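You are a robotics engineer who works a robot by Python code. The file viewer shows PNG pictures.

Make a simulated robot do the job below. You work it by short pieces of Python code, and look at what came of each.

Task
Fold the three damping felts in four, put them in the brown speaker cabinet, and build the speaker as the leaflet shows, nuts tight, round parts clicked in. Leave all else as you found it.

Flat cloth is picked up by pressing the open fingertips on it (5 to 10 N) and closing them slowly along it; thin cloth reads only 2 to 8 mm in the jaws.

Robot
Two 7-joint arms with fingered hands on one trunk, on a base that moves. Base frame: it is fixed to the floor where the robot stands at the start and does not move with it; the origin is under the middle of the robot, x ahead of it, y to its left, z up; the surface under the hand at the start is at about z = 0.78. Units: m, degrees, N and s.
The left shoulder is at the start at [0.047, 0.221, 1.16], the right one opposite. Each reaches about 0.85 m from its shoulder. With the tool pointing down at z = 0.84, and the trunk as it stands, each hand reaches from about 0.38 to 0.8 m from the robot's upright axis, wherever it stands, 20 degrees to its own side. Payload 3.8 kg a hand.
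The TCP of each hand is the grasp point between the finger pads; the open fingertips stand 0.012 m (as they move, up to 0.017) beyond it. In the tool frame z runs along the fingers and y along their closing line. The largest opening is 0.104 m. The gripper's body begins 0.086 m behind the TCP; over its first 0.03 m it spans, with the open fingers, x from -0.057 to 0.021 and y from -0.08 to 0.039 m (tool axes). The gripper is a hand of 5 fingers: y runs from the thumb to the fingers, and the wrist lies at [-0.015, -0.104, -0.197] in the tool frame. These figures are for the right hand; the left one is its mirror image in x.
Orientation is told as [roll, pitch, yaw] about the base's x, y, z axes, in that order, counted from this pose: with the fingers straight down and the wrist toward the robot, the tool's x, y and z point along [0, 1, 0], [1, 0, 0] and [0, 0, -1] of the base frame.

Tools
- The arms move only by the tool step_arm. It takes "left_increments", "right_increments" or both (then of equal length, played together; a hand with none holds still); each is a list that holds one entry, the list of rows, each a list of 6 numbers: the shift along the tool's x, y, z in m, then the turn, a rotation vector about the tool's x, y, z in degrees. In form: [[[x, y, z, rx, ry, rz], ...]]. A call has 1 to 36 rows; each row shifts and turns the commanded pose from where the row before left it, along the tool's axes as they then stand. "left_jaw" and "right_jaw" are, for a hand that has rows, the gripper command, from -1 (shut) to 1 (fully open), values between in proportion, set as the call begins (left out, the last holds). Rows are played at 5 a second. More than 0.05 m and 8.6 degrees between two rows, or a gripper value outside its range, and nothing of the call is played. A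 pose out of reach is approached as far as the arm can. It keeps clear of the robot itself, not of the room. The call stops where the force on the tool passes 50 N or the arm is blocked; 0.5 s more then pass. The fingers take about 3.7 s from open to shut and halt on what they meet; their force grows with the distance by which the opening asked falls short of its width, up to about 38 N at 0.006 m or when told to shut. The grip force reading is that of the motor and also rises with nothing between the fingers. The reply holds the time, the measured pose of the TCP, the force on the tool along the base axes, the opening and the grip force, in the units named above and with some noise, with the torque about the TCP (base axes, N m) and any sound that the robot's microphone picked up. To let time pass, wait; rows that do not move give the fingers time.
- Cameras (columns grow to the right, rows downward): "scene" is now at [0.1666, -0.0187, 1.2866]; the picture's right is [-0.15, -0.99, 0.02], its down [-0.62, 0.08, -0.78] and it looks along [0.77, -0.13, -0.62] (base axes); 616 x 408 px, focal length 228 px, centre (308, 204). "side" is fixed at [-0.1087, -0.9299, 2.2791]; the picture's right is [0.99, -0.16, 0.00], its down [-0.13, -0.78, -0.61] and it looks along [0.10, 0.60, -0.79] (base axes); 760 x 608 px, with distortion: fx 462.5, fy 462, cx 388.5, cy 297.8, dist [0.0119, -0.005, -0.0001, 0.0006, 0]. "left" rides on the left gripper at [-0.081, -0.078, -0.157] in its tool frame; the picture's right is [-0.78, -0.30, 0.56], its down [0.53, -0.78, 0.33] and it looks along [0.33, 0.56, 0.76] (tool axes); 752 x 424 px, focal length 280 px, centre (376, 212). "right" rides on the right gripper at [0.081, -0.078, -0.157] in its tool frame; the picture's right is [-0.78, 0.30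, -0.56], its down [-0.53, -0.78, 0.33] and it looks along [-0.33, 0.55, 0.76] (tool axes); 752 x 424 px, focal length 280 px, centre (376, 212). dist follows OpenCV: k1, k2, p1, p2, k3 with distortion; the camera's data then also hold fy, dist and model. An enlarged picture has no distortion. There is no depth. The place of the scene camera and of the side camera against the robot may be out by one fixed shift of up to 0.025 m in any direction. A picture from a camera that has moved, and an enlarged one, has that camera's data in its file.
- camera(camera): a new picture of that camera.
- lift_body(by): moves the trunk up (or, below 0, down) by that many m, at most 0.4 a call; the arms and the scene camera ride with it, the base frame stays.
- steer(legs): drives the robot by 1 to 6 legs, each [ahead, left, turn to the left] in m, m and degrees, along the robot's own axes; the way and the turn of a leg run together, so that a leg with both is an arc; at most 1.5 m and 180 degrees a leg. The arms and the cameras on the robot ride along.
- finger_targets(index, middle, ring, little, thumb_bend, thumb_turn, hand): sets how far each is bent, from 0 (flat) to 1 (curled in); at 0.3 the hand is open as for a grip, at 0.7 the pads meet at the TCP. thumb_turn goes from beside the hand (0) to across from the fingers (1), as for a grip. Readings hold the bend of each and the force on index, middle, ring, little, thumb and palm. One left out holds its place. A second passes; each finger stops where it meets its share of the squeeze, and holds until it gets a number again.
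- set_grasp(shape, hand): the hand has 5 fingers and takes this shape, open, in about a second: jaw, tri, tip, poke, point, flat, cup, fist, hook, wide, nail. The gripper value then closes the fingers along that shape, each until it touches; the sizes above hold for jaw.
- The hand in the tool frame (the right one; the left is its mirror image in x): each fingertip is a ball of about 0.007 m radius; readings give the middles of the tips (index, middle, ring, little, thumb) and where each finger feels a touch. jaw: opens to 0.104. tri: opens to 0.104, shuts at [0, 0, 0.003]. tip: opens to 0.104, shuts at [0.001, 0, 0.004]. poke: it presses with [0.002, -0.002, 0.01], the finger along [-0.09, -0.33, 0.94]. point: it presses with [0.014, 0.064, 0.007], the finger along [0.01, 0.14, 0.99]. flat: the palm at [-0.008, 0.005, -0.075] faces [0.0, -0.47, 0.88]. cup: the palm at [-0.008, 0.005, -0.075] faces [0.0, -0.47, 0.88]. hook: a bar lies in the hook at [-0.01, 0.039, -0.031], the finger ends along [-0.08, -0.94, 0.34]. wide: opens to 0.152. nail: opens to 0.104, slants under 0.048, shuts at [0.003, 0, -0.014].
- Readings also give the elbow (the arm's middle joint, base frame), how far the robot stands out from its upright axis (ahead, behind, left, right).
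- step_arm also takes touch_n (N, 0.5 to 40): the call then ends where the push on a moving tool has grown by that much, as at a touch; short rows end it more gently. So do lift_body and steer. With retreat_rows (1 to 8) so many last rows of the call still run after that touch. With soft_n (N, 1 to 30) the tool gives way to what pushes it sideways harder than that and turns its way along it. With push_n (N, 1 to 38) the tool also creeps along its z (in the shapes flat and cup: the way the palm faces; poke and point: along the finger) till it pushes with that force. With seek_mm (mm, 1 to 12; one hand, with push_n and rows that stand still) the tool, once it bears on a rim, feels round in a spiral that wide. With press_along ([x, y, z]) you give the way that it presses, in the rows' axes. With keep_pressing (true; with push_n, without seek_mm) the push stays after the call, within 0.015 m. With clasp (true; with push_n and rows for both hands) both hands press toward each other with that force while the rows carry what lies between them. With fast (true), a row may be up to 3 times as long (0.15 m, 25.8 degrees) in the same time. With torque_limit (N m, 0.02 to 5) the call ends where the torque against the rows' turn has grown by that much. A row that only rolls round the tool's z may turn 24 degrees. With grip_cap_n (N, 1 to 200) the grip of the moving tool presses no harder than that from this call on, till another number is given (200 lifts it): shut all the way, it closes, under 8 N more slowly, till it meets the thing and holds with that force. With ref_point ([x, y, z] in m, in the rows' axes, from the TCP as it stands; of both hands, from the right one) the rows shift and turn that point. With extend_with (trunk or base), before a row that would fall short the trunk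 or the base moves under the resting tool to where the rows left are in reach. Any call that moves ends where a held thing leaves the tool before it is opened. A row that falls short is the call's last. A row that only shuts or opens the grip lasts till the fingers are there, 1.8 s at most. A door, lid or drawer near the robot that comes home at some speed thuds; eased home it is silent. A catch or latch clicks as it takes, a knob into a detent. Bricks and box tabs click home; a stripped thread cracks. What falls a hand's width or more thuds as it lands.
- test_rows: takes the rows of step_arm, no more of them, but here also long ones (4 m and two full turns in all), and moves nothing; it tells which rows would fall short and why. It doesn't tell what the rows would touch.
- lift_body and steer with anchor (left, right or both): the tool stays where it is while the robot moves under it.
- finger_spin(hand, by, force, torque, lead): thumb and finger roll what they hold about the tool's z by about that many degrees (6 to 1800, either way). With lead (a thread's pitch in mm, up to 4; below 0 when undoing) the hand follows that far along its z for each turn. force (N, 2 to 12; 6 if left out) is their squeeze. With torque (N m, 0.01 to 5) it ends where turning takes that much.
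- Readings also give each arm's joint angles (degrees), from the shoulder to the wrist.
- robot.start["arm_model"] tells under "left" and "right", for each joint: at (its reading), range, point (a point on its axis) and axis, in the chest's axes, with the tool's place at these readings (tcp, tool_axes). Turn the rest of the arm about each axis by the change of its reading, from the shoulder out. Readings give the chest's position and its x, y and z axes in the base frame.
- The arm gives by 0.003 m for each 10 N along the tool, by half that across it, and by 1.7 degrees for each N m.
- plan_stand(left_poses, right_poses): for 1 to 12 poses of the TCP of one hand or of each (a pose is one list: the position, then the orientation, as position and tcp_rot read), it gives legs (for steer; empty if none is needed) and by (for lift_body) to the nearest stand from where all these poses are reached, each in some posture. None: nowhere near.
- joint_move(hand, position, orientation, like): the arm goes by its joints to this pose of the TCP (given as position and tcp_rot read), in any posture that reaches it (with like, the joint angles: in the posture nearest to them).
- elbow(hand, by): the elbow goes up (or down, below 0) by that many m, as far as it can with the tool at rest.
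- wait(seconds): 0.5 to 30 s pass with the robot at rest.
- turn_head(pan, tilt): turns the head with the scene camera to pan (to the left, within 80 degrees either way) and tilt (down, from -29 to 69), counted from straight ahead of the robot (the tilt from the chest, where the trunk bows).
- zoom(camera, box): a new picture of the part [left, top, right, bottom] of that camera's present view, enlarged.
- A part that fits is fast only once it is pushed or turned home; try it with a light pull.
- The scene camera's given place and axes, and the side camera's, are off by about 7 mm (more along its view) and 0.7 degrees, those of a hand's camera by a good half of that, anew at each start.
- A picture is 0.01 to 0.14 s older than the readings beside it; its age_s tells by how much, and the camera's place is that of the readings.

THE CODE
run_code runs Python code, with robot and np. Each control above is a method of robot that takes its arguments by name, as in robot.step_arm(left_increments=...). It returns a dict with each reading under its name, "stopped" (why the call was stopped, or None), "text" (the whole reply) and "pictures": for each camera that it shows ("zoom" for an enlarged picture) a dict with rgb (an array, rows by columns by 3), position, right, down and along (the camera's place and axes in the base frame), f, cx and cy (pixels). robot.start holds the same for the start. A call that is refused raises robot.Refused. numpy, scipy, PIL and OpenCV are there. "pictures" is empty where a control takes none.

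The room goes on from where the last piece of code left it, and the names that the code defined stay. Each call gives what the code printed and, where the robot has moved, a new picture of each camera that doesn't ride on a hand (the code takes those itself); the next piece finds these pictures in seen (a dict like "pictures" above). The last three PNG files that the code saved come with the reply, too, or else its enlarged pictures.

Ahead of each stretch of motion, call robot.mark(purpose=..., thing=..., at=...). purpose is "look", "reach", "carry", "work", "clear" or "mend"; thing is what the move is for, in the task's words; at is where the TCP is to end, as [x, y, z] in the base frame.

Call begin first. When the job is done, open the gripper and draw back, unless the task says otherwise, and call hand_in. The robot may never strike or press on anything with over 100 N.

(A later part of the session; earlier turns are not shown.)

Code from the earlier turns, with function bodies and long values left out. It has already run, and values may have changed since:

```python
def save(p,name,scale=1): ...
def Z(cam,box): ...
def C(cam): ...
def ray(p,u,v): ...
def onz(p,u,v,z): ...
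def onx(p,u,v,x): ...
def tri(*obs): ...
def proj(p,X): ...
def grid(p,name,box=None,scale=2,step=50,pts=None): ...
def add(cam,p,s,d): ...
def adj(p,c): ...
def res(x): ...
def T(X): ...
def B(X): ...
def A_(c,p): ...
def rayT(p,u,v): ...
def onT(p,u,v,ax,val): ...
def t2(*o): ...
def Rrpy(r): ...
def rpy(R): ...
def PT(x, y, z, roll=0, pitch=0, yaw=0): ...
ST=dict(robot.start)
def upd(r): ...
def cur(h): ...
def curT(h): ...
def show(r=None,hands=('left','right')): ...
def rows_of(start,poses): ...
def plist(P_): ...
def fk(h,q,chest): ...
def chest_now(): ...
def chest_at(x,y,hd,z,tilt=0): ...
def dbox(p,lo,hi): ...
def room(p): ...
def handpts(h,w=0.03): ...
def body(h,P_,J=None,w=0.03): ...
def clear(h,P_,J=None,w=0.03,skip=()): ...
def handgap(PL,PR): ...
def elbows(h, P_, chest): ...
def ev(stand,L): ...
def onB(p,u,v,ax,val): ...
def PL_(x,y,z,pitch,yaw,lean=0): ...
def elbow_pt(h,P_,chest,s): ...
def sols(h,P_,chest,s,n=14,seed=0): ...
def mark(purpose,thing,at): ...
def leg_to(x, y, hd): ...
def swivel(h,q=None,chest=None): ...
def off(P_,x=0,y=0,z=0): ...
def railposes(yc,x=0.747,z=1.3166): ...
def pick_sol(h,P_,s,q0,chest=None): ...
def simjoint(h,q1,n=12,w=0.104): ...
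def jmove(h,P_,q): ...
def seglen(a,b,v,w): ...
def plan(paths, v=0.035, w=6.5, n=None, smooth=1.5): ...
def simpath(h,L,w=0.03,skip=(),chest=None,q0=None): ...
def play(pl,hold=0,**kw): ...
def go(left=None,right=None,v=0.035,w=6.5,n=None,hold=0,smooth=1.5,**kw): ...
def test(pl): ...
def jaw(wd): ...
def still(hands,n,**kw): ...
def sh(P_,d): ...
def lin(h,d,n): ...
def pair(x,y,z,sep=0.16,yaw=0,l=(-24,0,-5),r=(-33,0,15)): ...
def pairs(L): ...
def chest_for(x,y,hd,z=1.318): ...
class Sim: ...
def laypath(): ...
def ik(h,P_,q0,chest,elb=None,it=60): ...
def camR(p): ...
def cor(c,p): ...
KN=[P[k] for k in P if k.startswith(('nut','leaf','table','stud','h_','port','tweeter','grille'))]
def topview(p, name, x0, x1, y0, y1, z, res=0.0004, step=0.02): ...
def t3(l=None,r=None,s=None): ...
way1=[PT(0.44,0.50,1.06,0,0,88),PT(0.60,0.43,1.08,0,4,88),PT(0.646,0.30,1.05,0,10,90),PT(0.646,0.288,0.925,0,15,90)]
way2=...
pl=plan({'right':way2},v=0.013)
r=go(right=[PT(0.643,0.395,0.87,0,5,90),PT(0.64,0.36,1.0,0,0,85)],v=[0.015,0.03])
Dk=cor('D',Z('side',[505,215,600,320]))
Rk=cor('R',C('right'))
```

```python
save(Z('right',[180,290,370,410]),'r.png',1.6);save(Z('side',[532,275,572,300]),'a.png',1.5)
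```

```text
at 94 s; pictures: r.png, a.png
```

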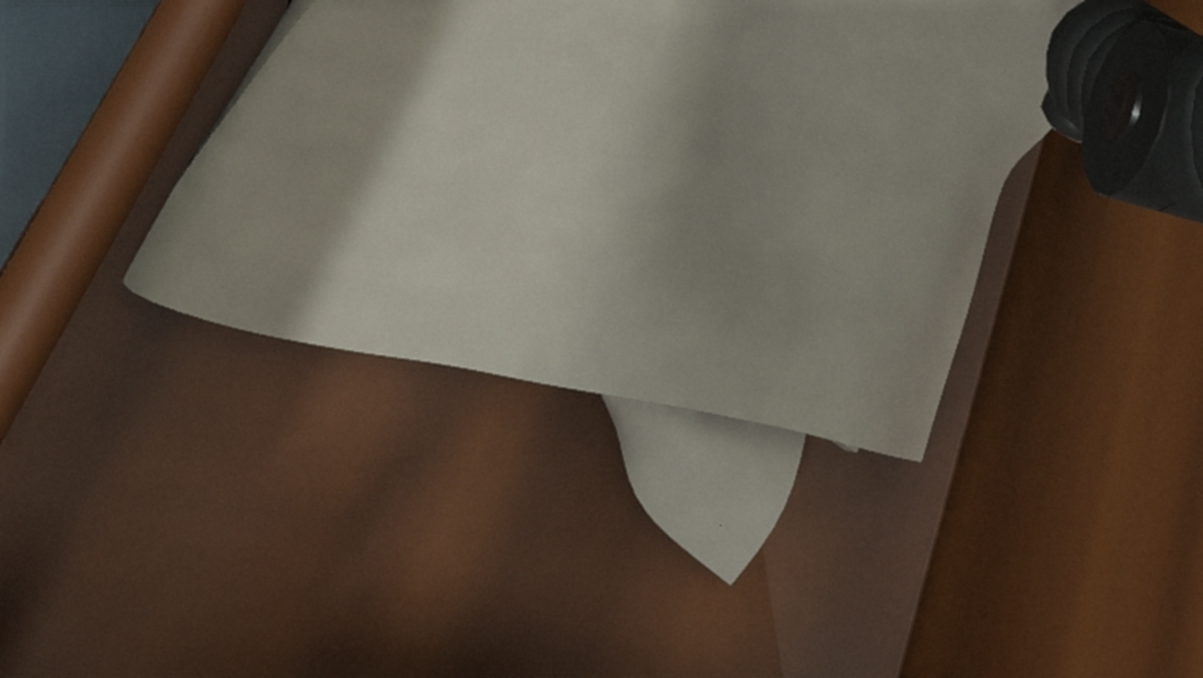

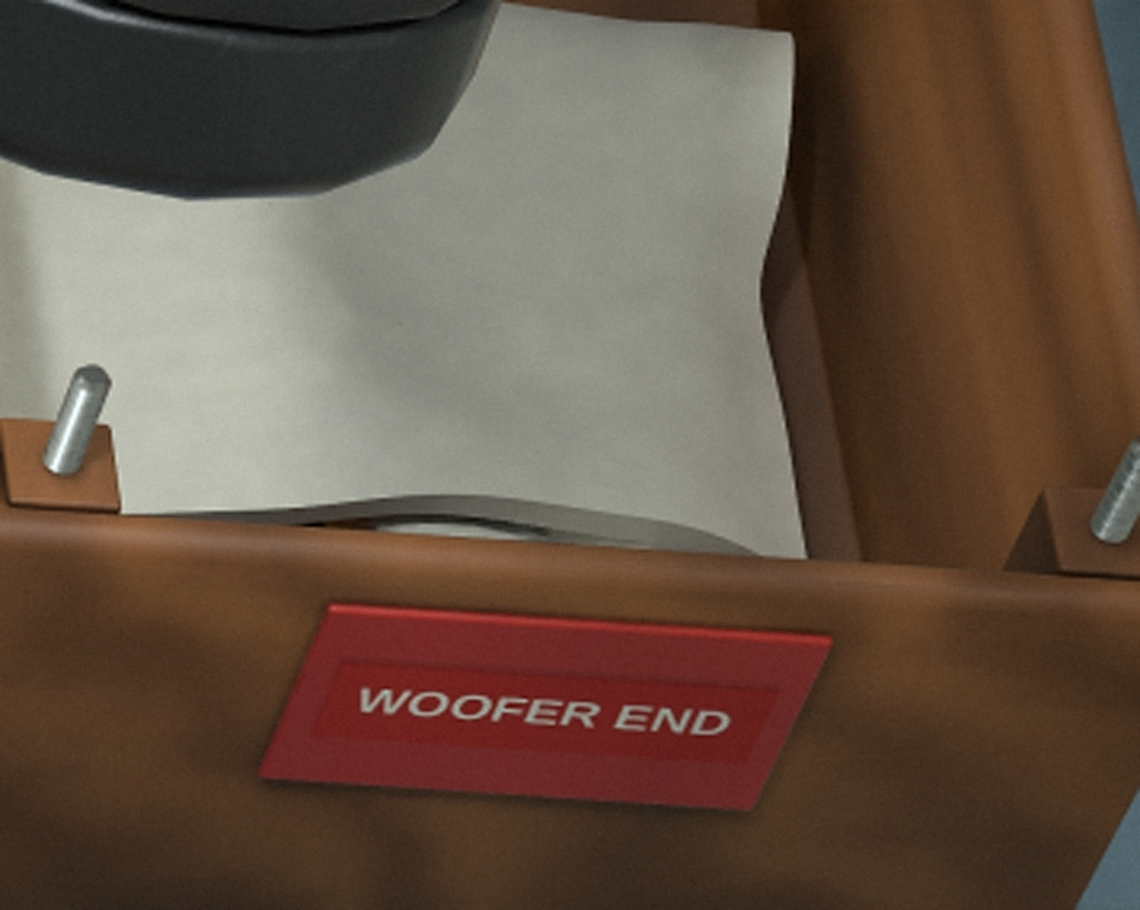

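```python
for z in(1.27,1.25):
  with Sim() as s:
    c=curT('right');s.stand(0.021,0.229,36.7,z)
    s.go('press',{'right':[PT(0.643,0.385,0.86,0,-5,90),PT(0.643,0.388,0.808,0,-8,90)]},w=0.005)
    s.go('drag',{'right':[PT(0.643,0.436,0.808,0,-8,90)]},w=0.005)
    s.go('up',{'right':[PT(0.643,0.42,0.9,0,-8,90),PT(0.63,0.38,1.0,0,0,85)]},w=0.005)
```

```text
stand 0.021 0.229 36.7 [([0.2, 0.58, 0.79, -0.85, -22.2, 14.91], (0.029, 'wallL', 9)), ([0.63, 0.36, 0.93, 1.24, 1.44, 84.82], (0.052, 'cab', 9))]
   press r (0.017, 'leaf', 22) row 5 / 6 err 0.0001 [ 64  39 -92  48 139 -37 -80] (98.5, 0.591)
   drag r (0.01, 'leaf', 22) row 2 / 3 err 0.0001 [ 66  28 -91  36 139 -39 -80] (96.2, 0.608)
   up r (0.015, 'cab', 9) row 0 / 8 err 0.0001 [ 100   53 -112   80  118  -42  -35] (105.0, 0.513)
stand 0.021 0.229 36.7 [([0.19, 0.58, 0.77, -1.19, -21.4, 15.03], (0.03, 'wallL', 9)), ([0.63, 0.36, 0.9, 1.88, 2.01, 84.84], (0.037, 'cab', 9))]
   press r (0.015, 'leaf', 22) row 4 / 5 err 0.0001 [ 68  43 -94  55 137 -36 -75] (99.7, 0.578)
   drag r (0.009, 'leaf', 22) row 2 / 3 err 0.0 [ 69  33 -94  45 137 -37 -74] (97.8, 0.596)
   up r (0.015, 'cab', 9) row 0 / 8 err 0.0 [ 103   55 -112   82  117  -44  -33] (104.0, 0.506)
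at 94 s; pictures: none, as the robot has not moved
```

```python
mark('mend','white damping felt',B([0.643,0.432,0.808]))
r=upd(robot.lift_body(by=-0.04));show(r)
with Sim() as s:
    s.go('press',{'right':[PT(0.643,0.386,0.86,0,-1,90),PT(0.643,0.388,0.808,0,-2,90)]},w=0.005)
    s.go('drag',{'right':[PT(0.643,0.432,0.808,0,-2,90)]},w=0.005)
print(test(plan({'right':[PT(0.643,0.386,0.86,0,-1,90),PT(0.643,0.388,0.808,0,-2,90),PT(0.643,0.432,0.808,0,-2,90)]})))
r=go(right=[PT(0.643,0.386,0.87,0,-1,90),PT(0.643,0.388,0.826,0,-2,90)],v=[0.025,0.015],right_jaw=jaw(0.004));show(r,['right'])
r=still(['right'],8,push_n=3);show(r,['right'])
Ra_=cor('R',C('right'));save(Ra_,'r.png',1.5);save(Z('side',[515,240,590,310]),'a.png',1.3)
```

```text
stopped: None | ['stops so far: 2']
left T [0.2048 0.5757 0.82  ] [  0.4 -24.   14.6] w 0.0452 gf 0.0 F [0.9, 0.5, -0.2] ff [0.1, 0.0, 0.1, 0.1, 0.1, 0.0] 
    q [-31.5, 33.2, -11.5, 118.5, 12.3, -16.3, 9.0] elb [-0.278  0.474  1.053]
right T [0.6397 0.3575 0.9616] [-0.  -0.2 85.1] w 0.0414 gf 0.1 F [0.4, -0.2, -0.1] ff [0.0, 0.1, 0.0, 0.0, 0.1, 0.1] 
    q [55.6, 50.6, -54.9, 77.1, 86.8, -58.4, -34.4] elb [0.436 0.    1.168]
base T [0.021 0.229] 36.7 chest [0.012 0.209 1.279] tilt 1.9 travel [-0.348, 0.109] t 95.1
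   press r (-0.01, 'leaf', 22) row 6 / 7 err 0.0001 [ 50  32 -55  47  93 -49 -63] (65.3, 0.593)
   drag r (-0.01, 'leaf', 22) row 0 / 3 err 0.0001 [ 55  22 -55  34  93 -49 -66] (61.2, 0.611)
['every row is in reach']
stopped: None | ["right joints allow a turn about the tool's z of: [140.0, -10.0]", 'stops so far: 2']
right T [0.6429 0.3894 0.8248] [ 0.  -1.7 89.9] w 0.0046 gf 0.1 F [0.1, -0.2, 0.4] ff [0.0, 0.0, 0.0, 0.0, 0.0, 0.1] 
    q [50.3, 32.6, -53.5, 48.6, 90.8, -50.8, -60.0] elb [0.418 0.077 1.117]
base T [0.021 0.229] 36.7 chest [0.012 0.209 1.279] tilt 1.9 travel [-0.348, 0.109] t 97.2
stopped: None | ["right joints allow a turn about the tool's z of: [140.0, -10.0]", 'stops so far: 2']
right T [0.6432 0.3894 0.8208] [-0.1 -1.7 89.9] w 0.0034 gf 0.0 F [-0.6, -0.4, 1.7] ff [0.0, 0.1, 0.1, 0.0, 0.1, 0.0] 
    q [50.2, 32.0, -53.3, 47.5, 90.9, -50.6, -60.9] elb [0.416 0.08  1.116]
base T [0.021 0.229] 36.7 chest [0.012 0.209 1.279] tilt 1.9 travel [-0.348, 0.109] t 99.2
at 99 s; pictures: scene, side, r.png, a.png
```

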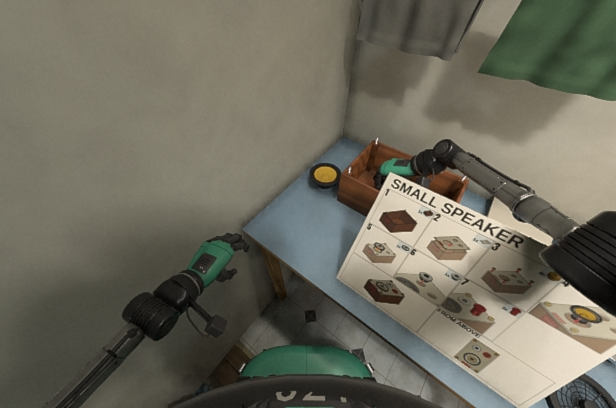

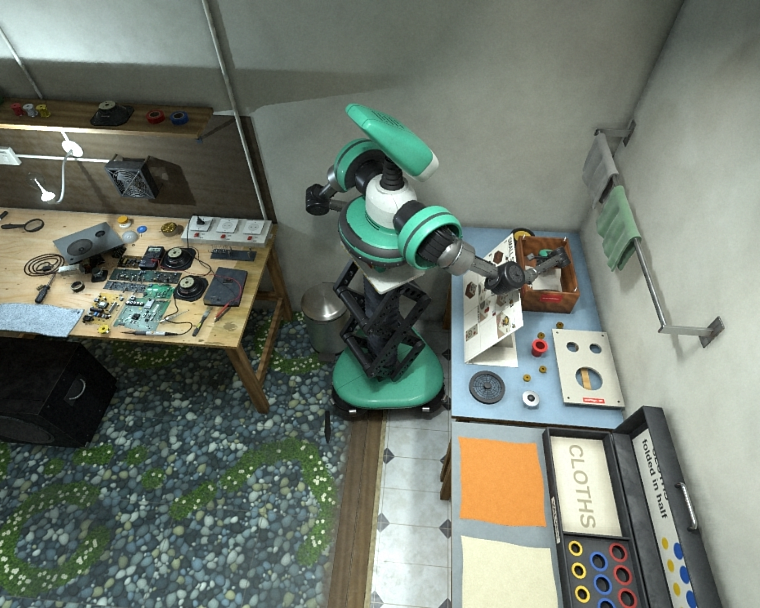

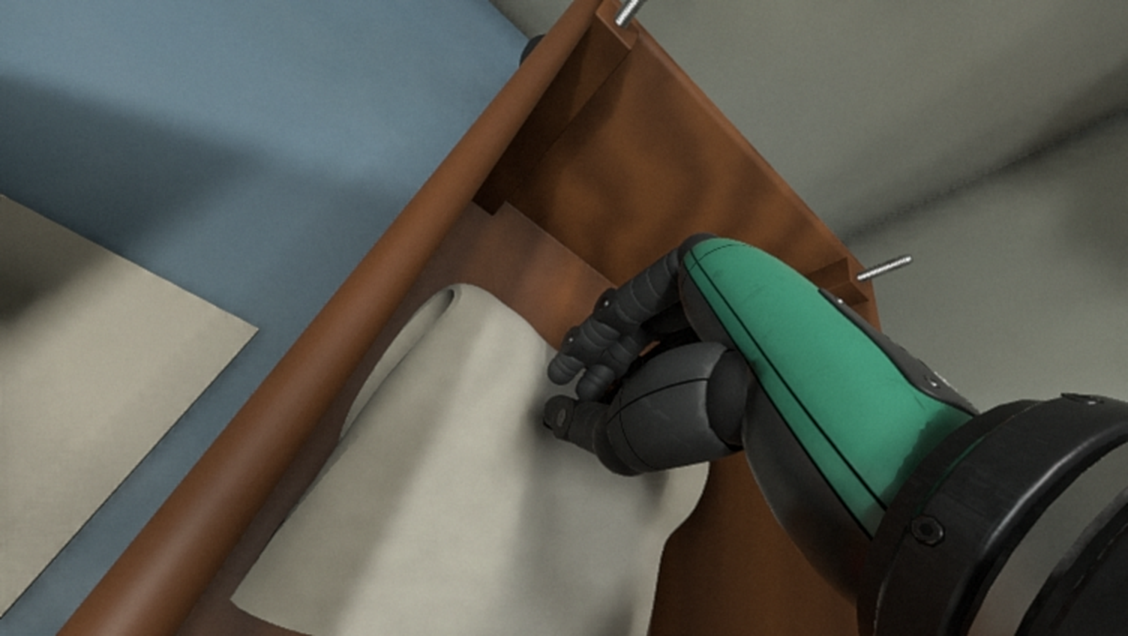

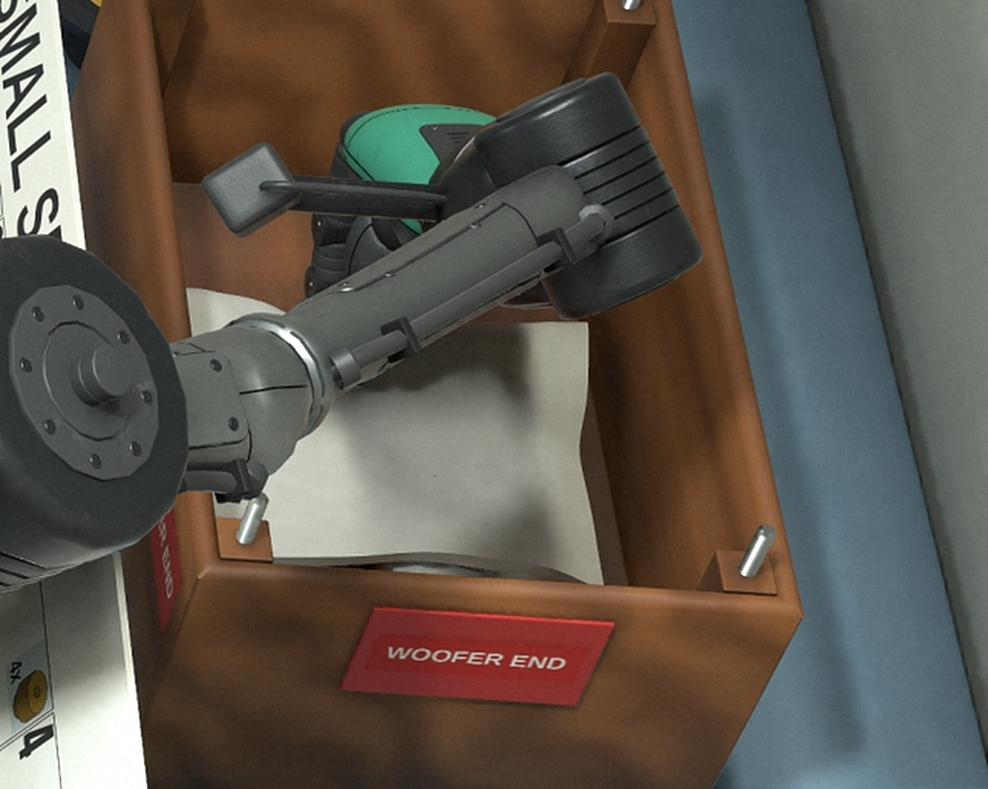

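```python
print(clear('right',cur('right'),fk('right',ST['right_joint angles'],chest_now())[2],0.005))
r=upd(robot.elbow(hand='right',by=0.10));show(r,['right']);print(swivel('right'),clear('right',cur('right'),fk('right',ST['right_joint angles'],chest_now())[2],0.005))
grid(cor('D',Z('side',[440,210,640,430])),'a.png',scale=1.5,step=0,pts=KN)
```

```text
(-0.006, 'leaf', 22)
stopped: None | ['right hand out of reach, approached as far as the arm can: row 1', 'stops so far: 2']
right T [0.6433 0.3895 0.8208] [ 0.  -2.1 90. ] w 0.0049 gf 0.1 F [-0.2, 0.5, 1.6] ff [0.0, 0.0, 0.1, 0.0, 0.0, 0.0] 
    q [76.6, 33.7, -118.0, 47.1, 155.1, -33.7, -78.1] elb [0.45  0.098 1.195]
base T [0.021 0.229] 36.7 chest [0.011 0.209 1.28 ] tilt 1.9 travel [-0.348, 0.109] t 101.2
(118.6, 0.592) (0.027, 'cab', 10)
at 101 s; pictures: scene, side, a.png
```

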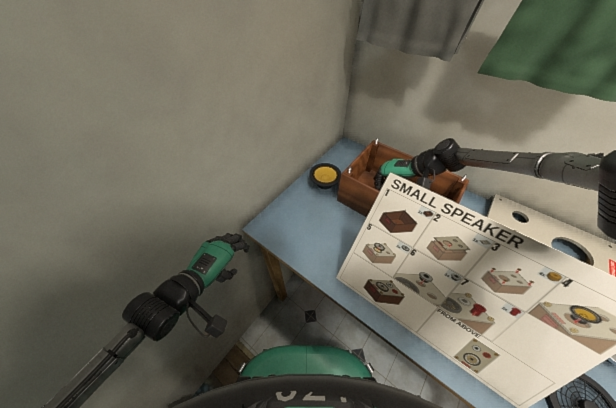

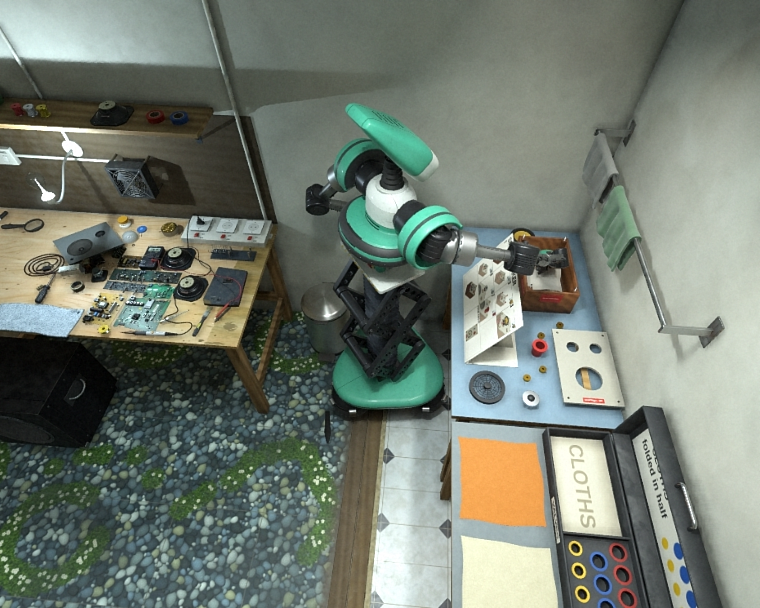

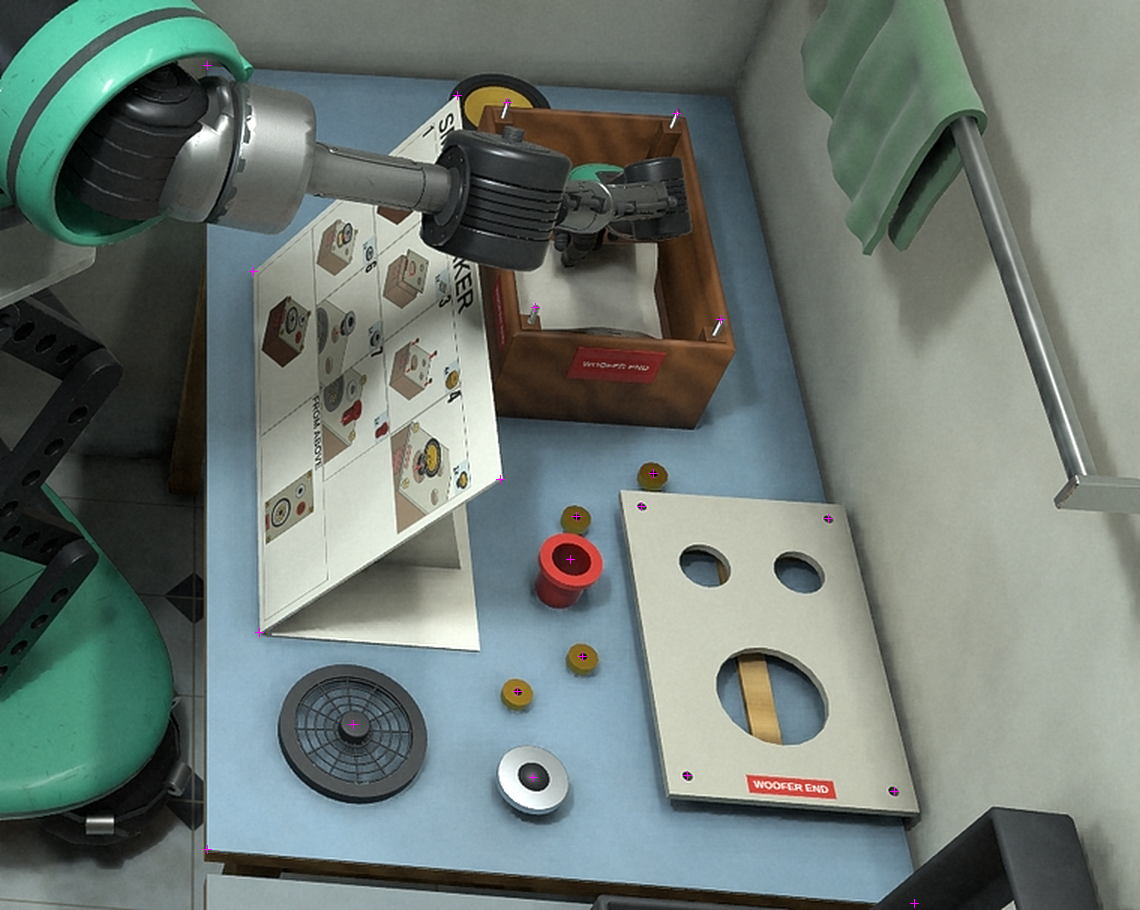

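```python
r=upd(robot.step_arm(right_increments=[[[0,0,0,0,0,0]]*2+[[0,0.004,0,0,0,0]]*6],push_n=3.5));show(r,['right'])
save(C('right'),'r.png',1.3);save(Z('side',[520,255,585,305]),'a.png',1.3)
```

```text
stopped: None | ["right joints allow a turn about the tool's z of: [30.0, -10.0]", 'stops so far: 2']
right T [0.6432 0.4135 0.8176] [ 0.2 -2.1 89.9] w 0.003 gf 0.1 F [0.0, -0.7, 1.5] ff [0.0, 0.0, 0.0, 0.1, 0.0, 0.0] 
    q [74.7, 28.3, -116.3, 40.0, 154.7, -35.7, -77.2] elb [0.443 0.125 1.184]
base T [0.021 0.229] 36.7 chest [0.012 0.209 1.28 ] tilt 1.9 travel [-0.348, 0.109] t 103.3
at 103 s; pictures: scene, side, r.png, a.png
```

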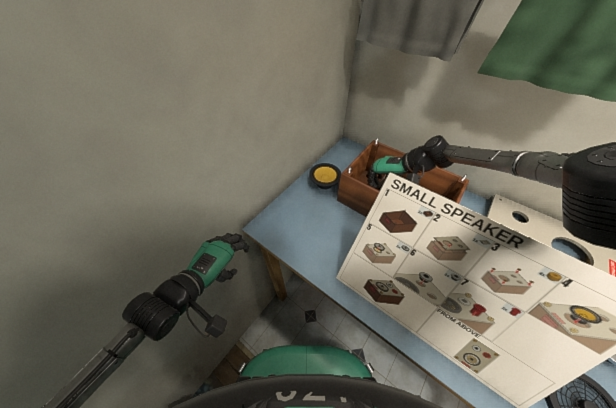

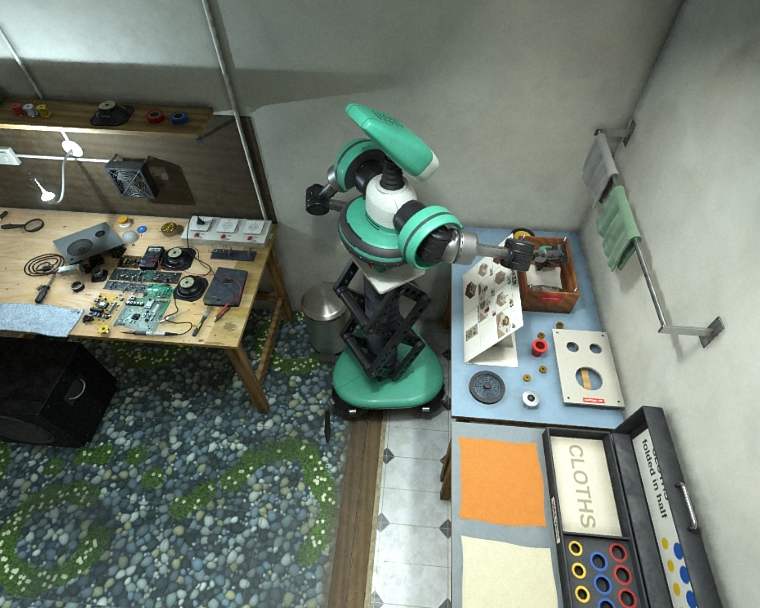

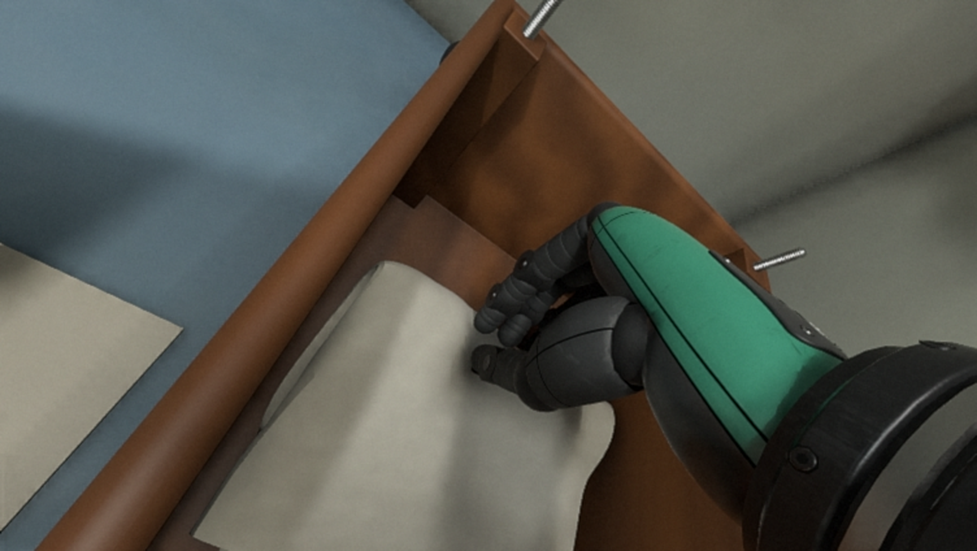

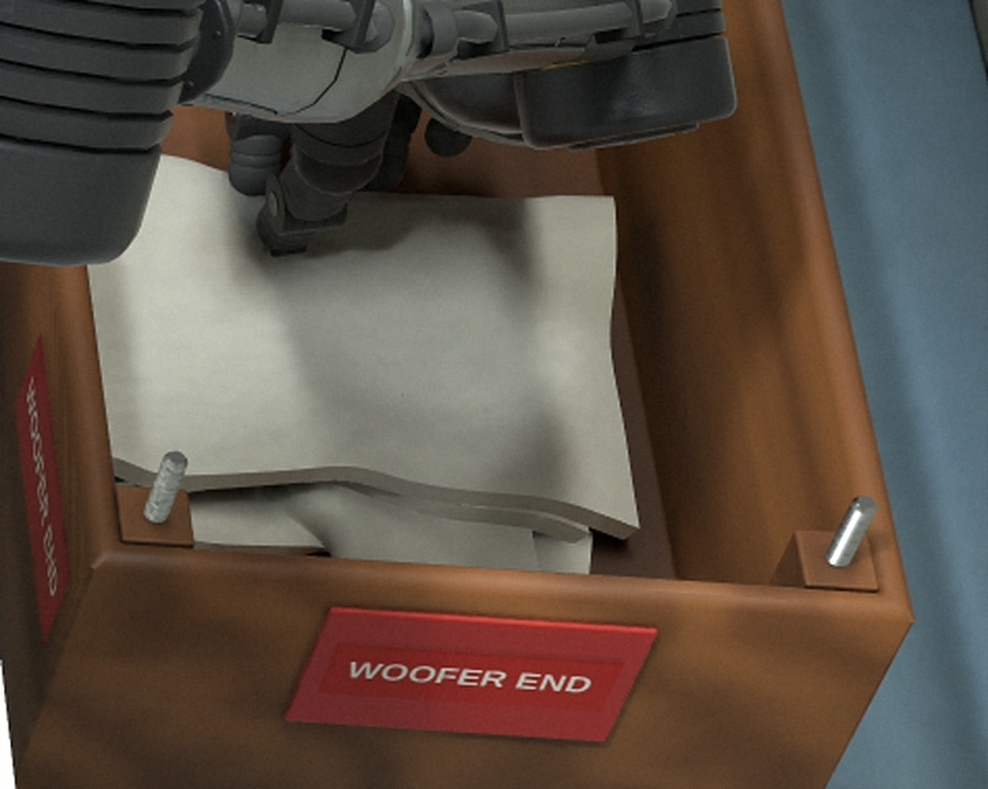

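```python
r=upd(robot.step_arm(right_increments=[[[0,-0.004,0,0,0,0]]*8],push_n=3.0));show(r,['right'])
save(C('right'),'r.png',1.3);save(Z('side',[520,255,585,305]),'a.png',1.3)
```

```text
stopped: None | ["right joints allow a turn about the tool's z of: [30.0, -10.0]", 'stops so far: 2']
right T [0.6429 0.3831 0.8162] [ 0.  -2.3 90. ] w 0.0049 gf 0.1 F [0.7, 2.7, 3.4] ff [0.0, 0.0, 0.0, 0.0, 0.0, 0.1] 
    q [75.1, 34.8, -115.5, 47.3, 153.1, -33.9, -78.3] elb [0.45  0.093 1.191]
base T [0.021 0.229] 36.7 chest [0.011 0.209 1.28 ] tilt 1.9 travel [-0.348, 0.109] t 105.6
at 106 s; pictures: scene, side, r.png, a.png
```

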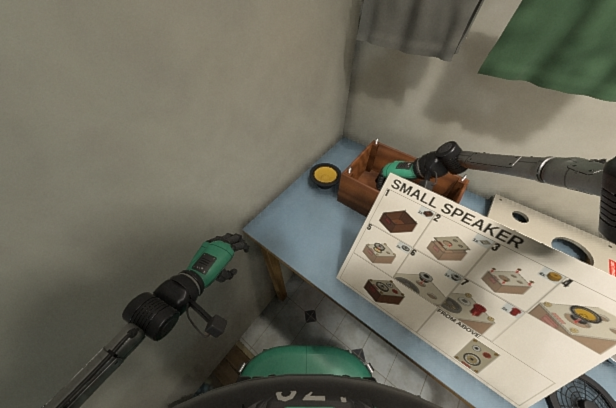

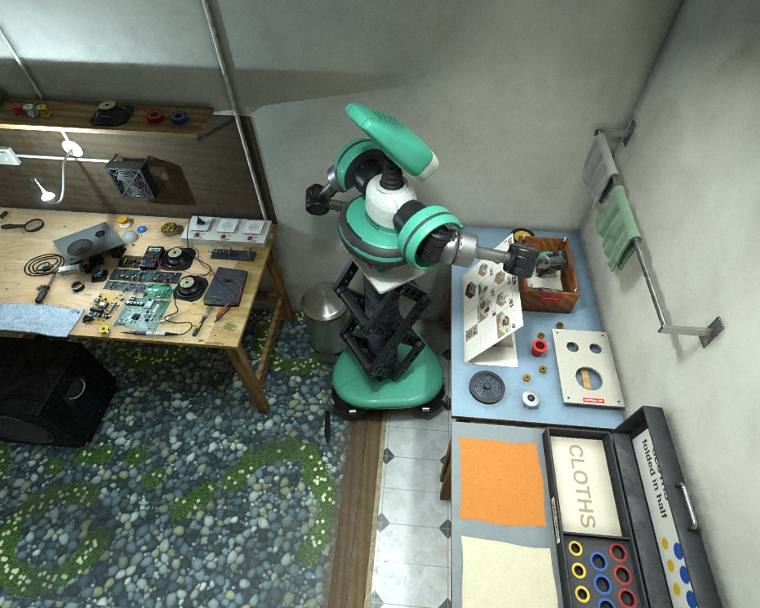

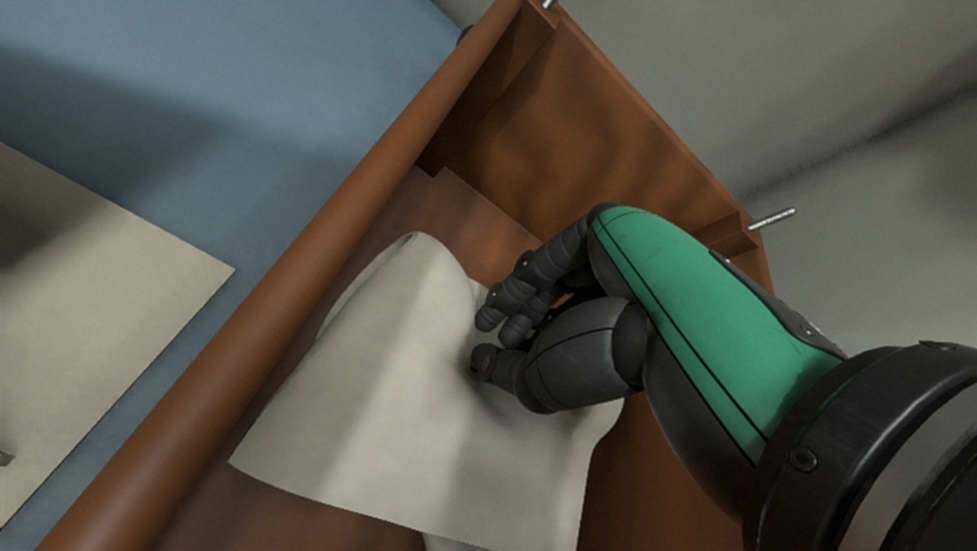

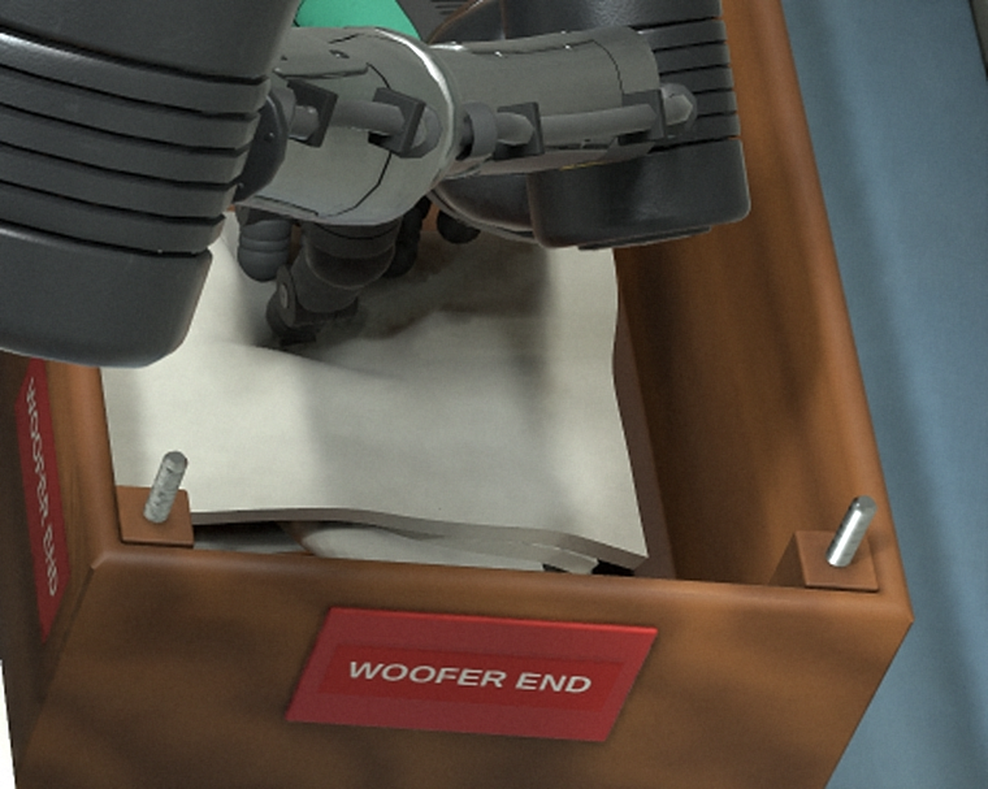

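```python
def safe_go(minclear=0.004,wd=0.03,skip=(),**k):
    paths={h:k.pop(h) for h in('left','right') if h in k}
    pk={a:k.pop(a) for a in('v','w','n','smooth') if a in k}
    pl=plan(paths,**pk);t=test(pl);sm={h:simpath(h,pl[h],wd,skip) for h in pl}
    ok=t==['every row is in reach'] and all(s['worst'][0]>=minclear and s['err']<0.01 for s in sm.values())
    if not ok: raise Exception(f"not moved: {t} {sm}")
    r=play(pl,**k)
    if r['stopped']: show(r);raise Exception('stopped')
    return r
mark('clear','white damping felt',B([0.64,0.35,0.98]))
r=safe_go(right=[PT(0.643,0.38,0.85,0,-2,90),PT(0.638,0.345,0.98,0,0,85)],v=[0.015,0.03],wd=0.005);show(r,['right'])
Rk=cor('R',C('right'));save(Rk,'r.png',1.5);topview(Rk,'b.png',0.53,0.76,0.18,0.5,0.81);save(Z('side',[520,255,585,305]),'a.png',1.3)
```

```text
stopped: None | ["right joints allow a turn about the tool's z of: [20.0, -60.0]", 'stops so far: 2']
right T [0.638  0.3439 0.9785] [ 0.1  0.3 84.8] w 0.0068 gf 0.0 F [0.2, -0.1, 0.0] ff [0.0, 0.0, 0.0, 0.0, 0.0, 0.1] 
    q [101.7, 54.7, -121.3, 80.5, 124.9, -37.3, -41.5] elb [ 0.457 -0.002  1.293]
base T [0.021 0.229] 36.7 chest [0.012 0.209 1.28 ] tilt 1.9 travel [-0.348, 0.108] t 108.5
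at 109 s; pictures: scene, side, r.png, b.png, a.png
```

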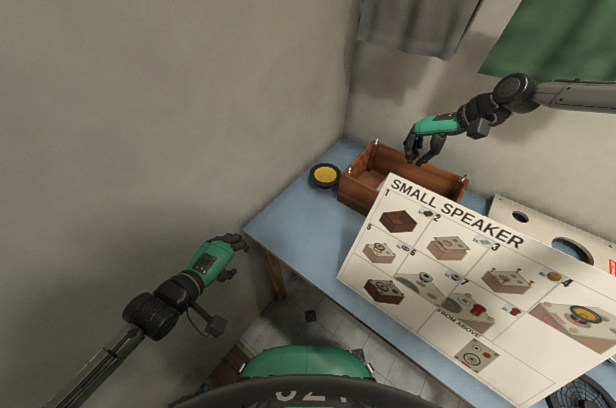

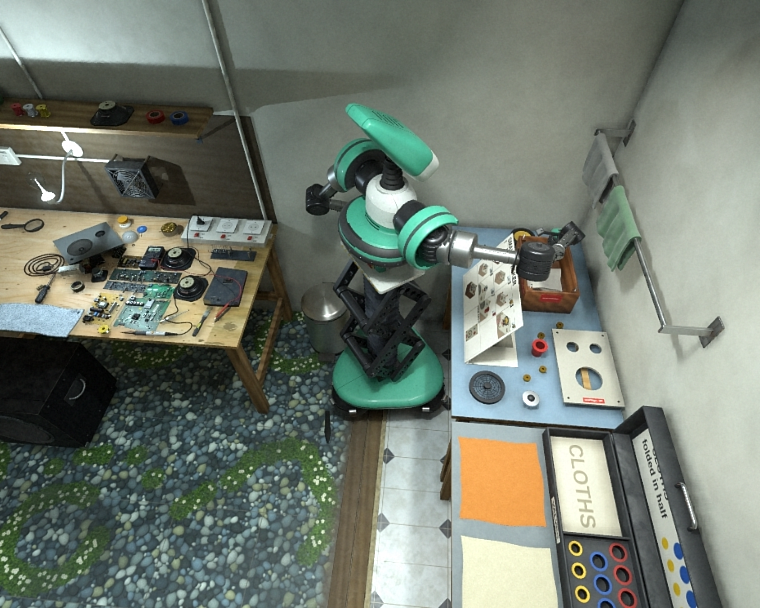

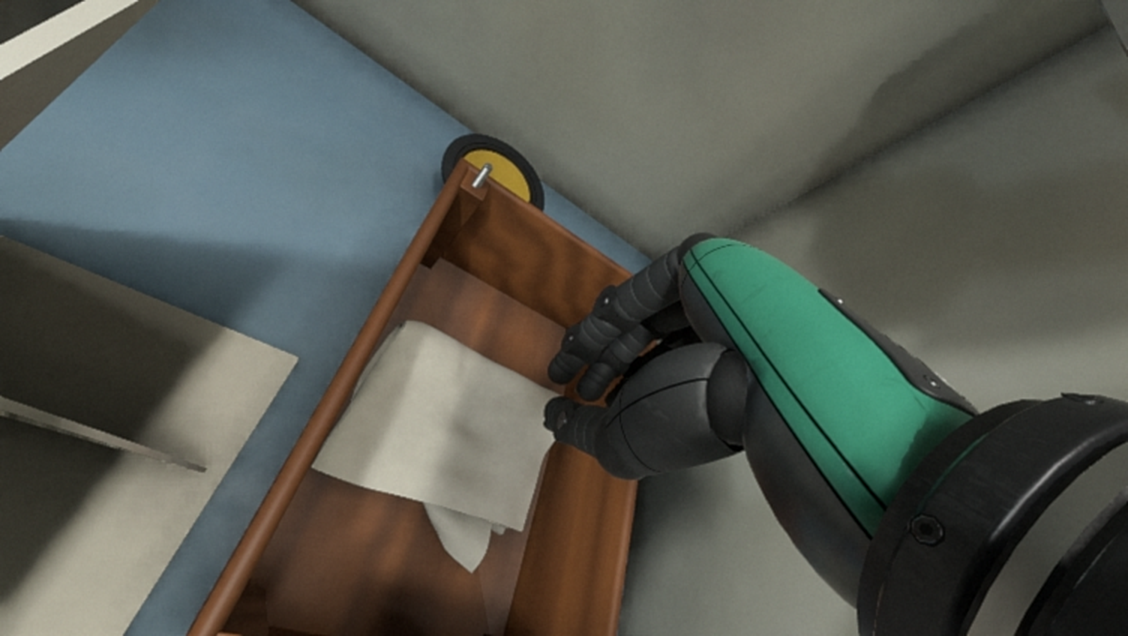

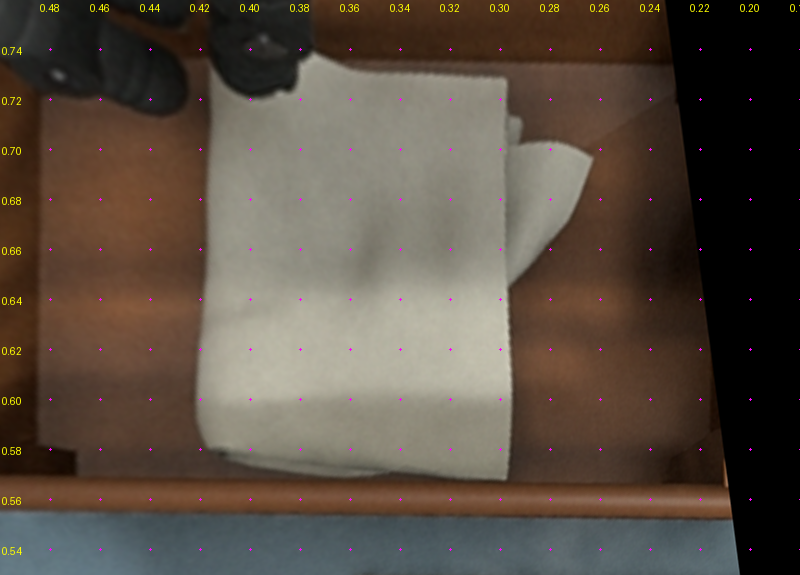

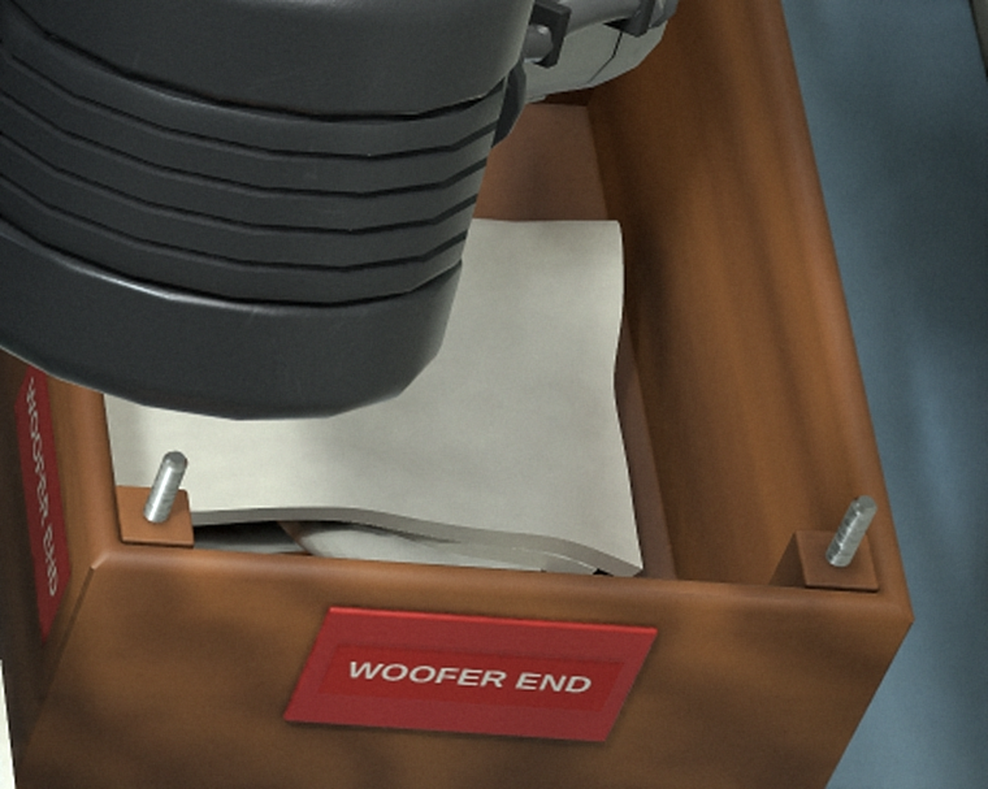

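```python
mark('mend','white damping felt',B([0.66,0.303,0.818]))
r=safe_go(right=[PT(0.658,0.326,0.90,0,0,90),PT(0.660,0.326,0.824,0,0,90)],v=[0.03,0.018],wd=0.005)
r=upd(robot.step_arm(right_increments=[[[0,0,0,0,0,0]]*4+[[0,-0.004,0,0,0,0]]*6],push_n=2.5));show(r,['right'])
mark('clear','white damping felt',B([0.64,0.33,0.98]))
r=safe_go(right=[PT(0.658,0.303,0.85,0,0,90),PT(0.638,0.335,0.98,0,0,85)],v=[0.015,0.03],wd=0.005,right_jaw=jaw(0.052));show(r,['right'])
Rk=cor('R',C('right'));topview(Rk,'b.png',0.53,0.76,0.18,0.5,0.81)
```

```text
stopped: stopped in row 2 (right hand): the held thing left the tool; the commanded pose is now the measured one | ["right joints allow a turn about the tool's z of: [30.0, -20.0]", 'stops so far: 2', 'stopped in row 2 (right hand): the held thing left the tool; the commanded pose is now the measured one']
right T [0.6604 0.3262 0.8246] [-0.3 -0.4 90.1] w 0.0027 gf 0.1 F [0.3, 0.0, 0.0] ff [0.0, 0.0, 0.0, 0.0, 0.1, 0.0] 
    q [72.2, 43.5, -105.7, 51.8, 140.0, -38.1, -75.0] elb [0.452 0.048 1.192]
base T [0.021 0.229] 36.7 chest [0.012 0.209 1.28 ] tilt 1.8 travel [-0.349, 0.108] t 111.5
stopped: None | ["right joints allow a turn about the tool's z of: [20.0, -60.0]", 'stops so far: 2']
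right T [0.6375 0.3355 0.9799] [-0.1 -0.1 85.1] w 0.0498 gf 0.1 F [-0.1, -0.2, -0.4] ff [0.0, 0.1, 0.1, 0.1, 0.0, 0.0] 
    q [100.2, 57.2, -118.5, 81.9, 122.7, -38.2, -41.5] elb [ 0.453 -0.013  1.288]
base T [0.021 0.229] 36.7 chest [0.012 0.209 1.28 ] tilt 1.9 travel [-0.349, 0.108] t 113.8
at 114 s; pictures: scene, side, b.png
```

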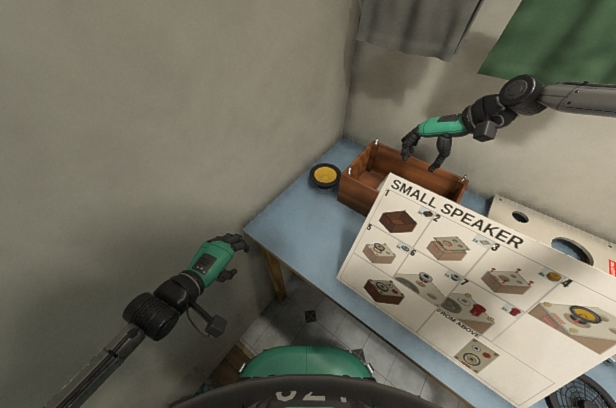

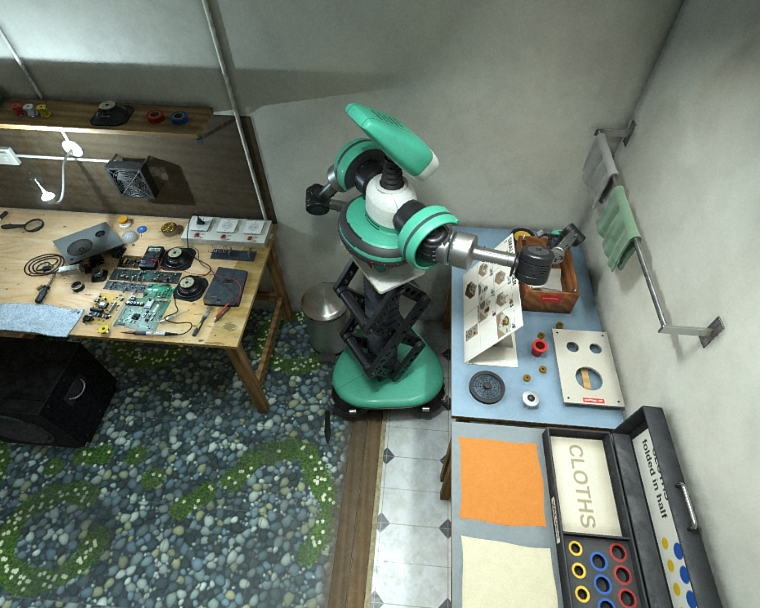

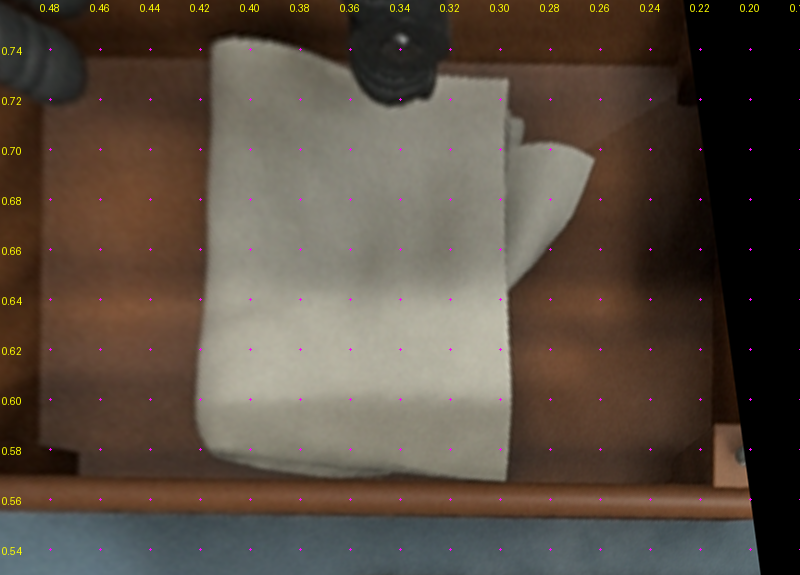

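```python
mark('mend','white damping felt',B([0.66,0.307,0.818]))
r=safe_go(right=[PT(0.658,0.331,0.90,0,0,90),PT(0.660,0.331,0.823,0,0,90)],v=[0.03,0.018],wd=0.02,right_jaw=jaw(0.02))
r=upd(robot.step_arm(right_increments=[[[0,0,0,0,0,0]]*4+[[0,-0.004,0,0,0,0]]*6],push_n=3));show(r,['right'])
save(C('right'),'r.png',1.5)
```

```text
stopped: None | ["right joints allow a turn about the tool's z of: [20.0, -20.0]", 'stops so far: 2']
right T [0.6603 0.3069 0.818 ] [ 0.3  0.  90. ] w 0.0186 gf 0.1 F [0.5, 1.6, 2.1] ff [0.0, 0.1, 0.1, 0.0, 0.0, 0.1] 
    q [69.6, 45.6, -102.2, 52.0, 137.8, -39.5, -75.7] elb [0.448 0.036 1.186]
base T [0.021 0.229] 36.7 chest [0.011 0.209 1.281] tilt 1.8 travel [-0.349, 0.108] t 118.4
at 118 s; pictures: scene, side, r.png
```

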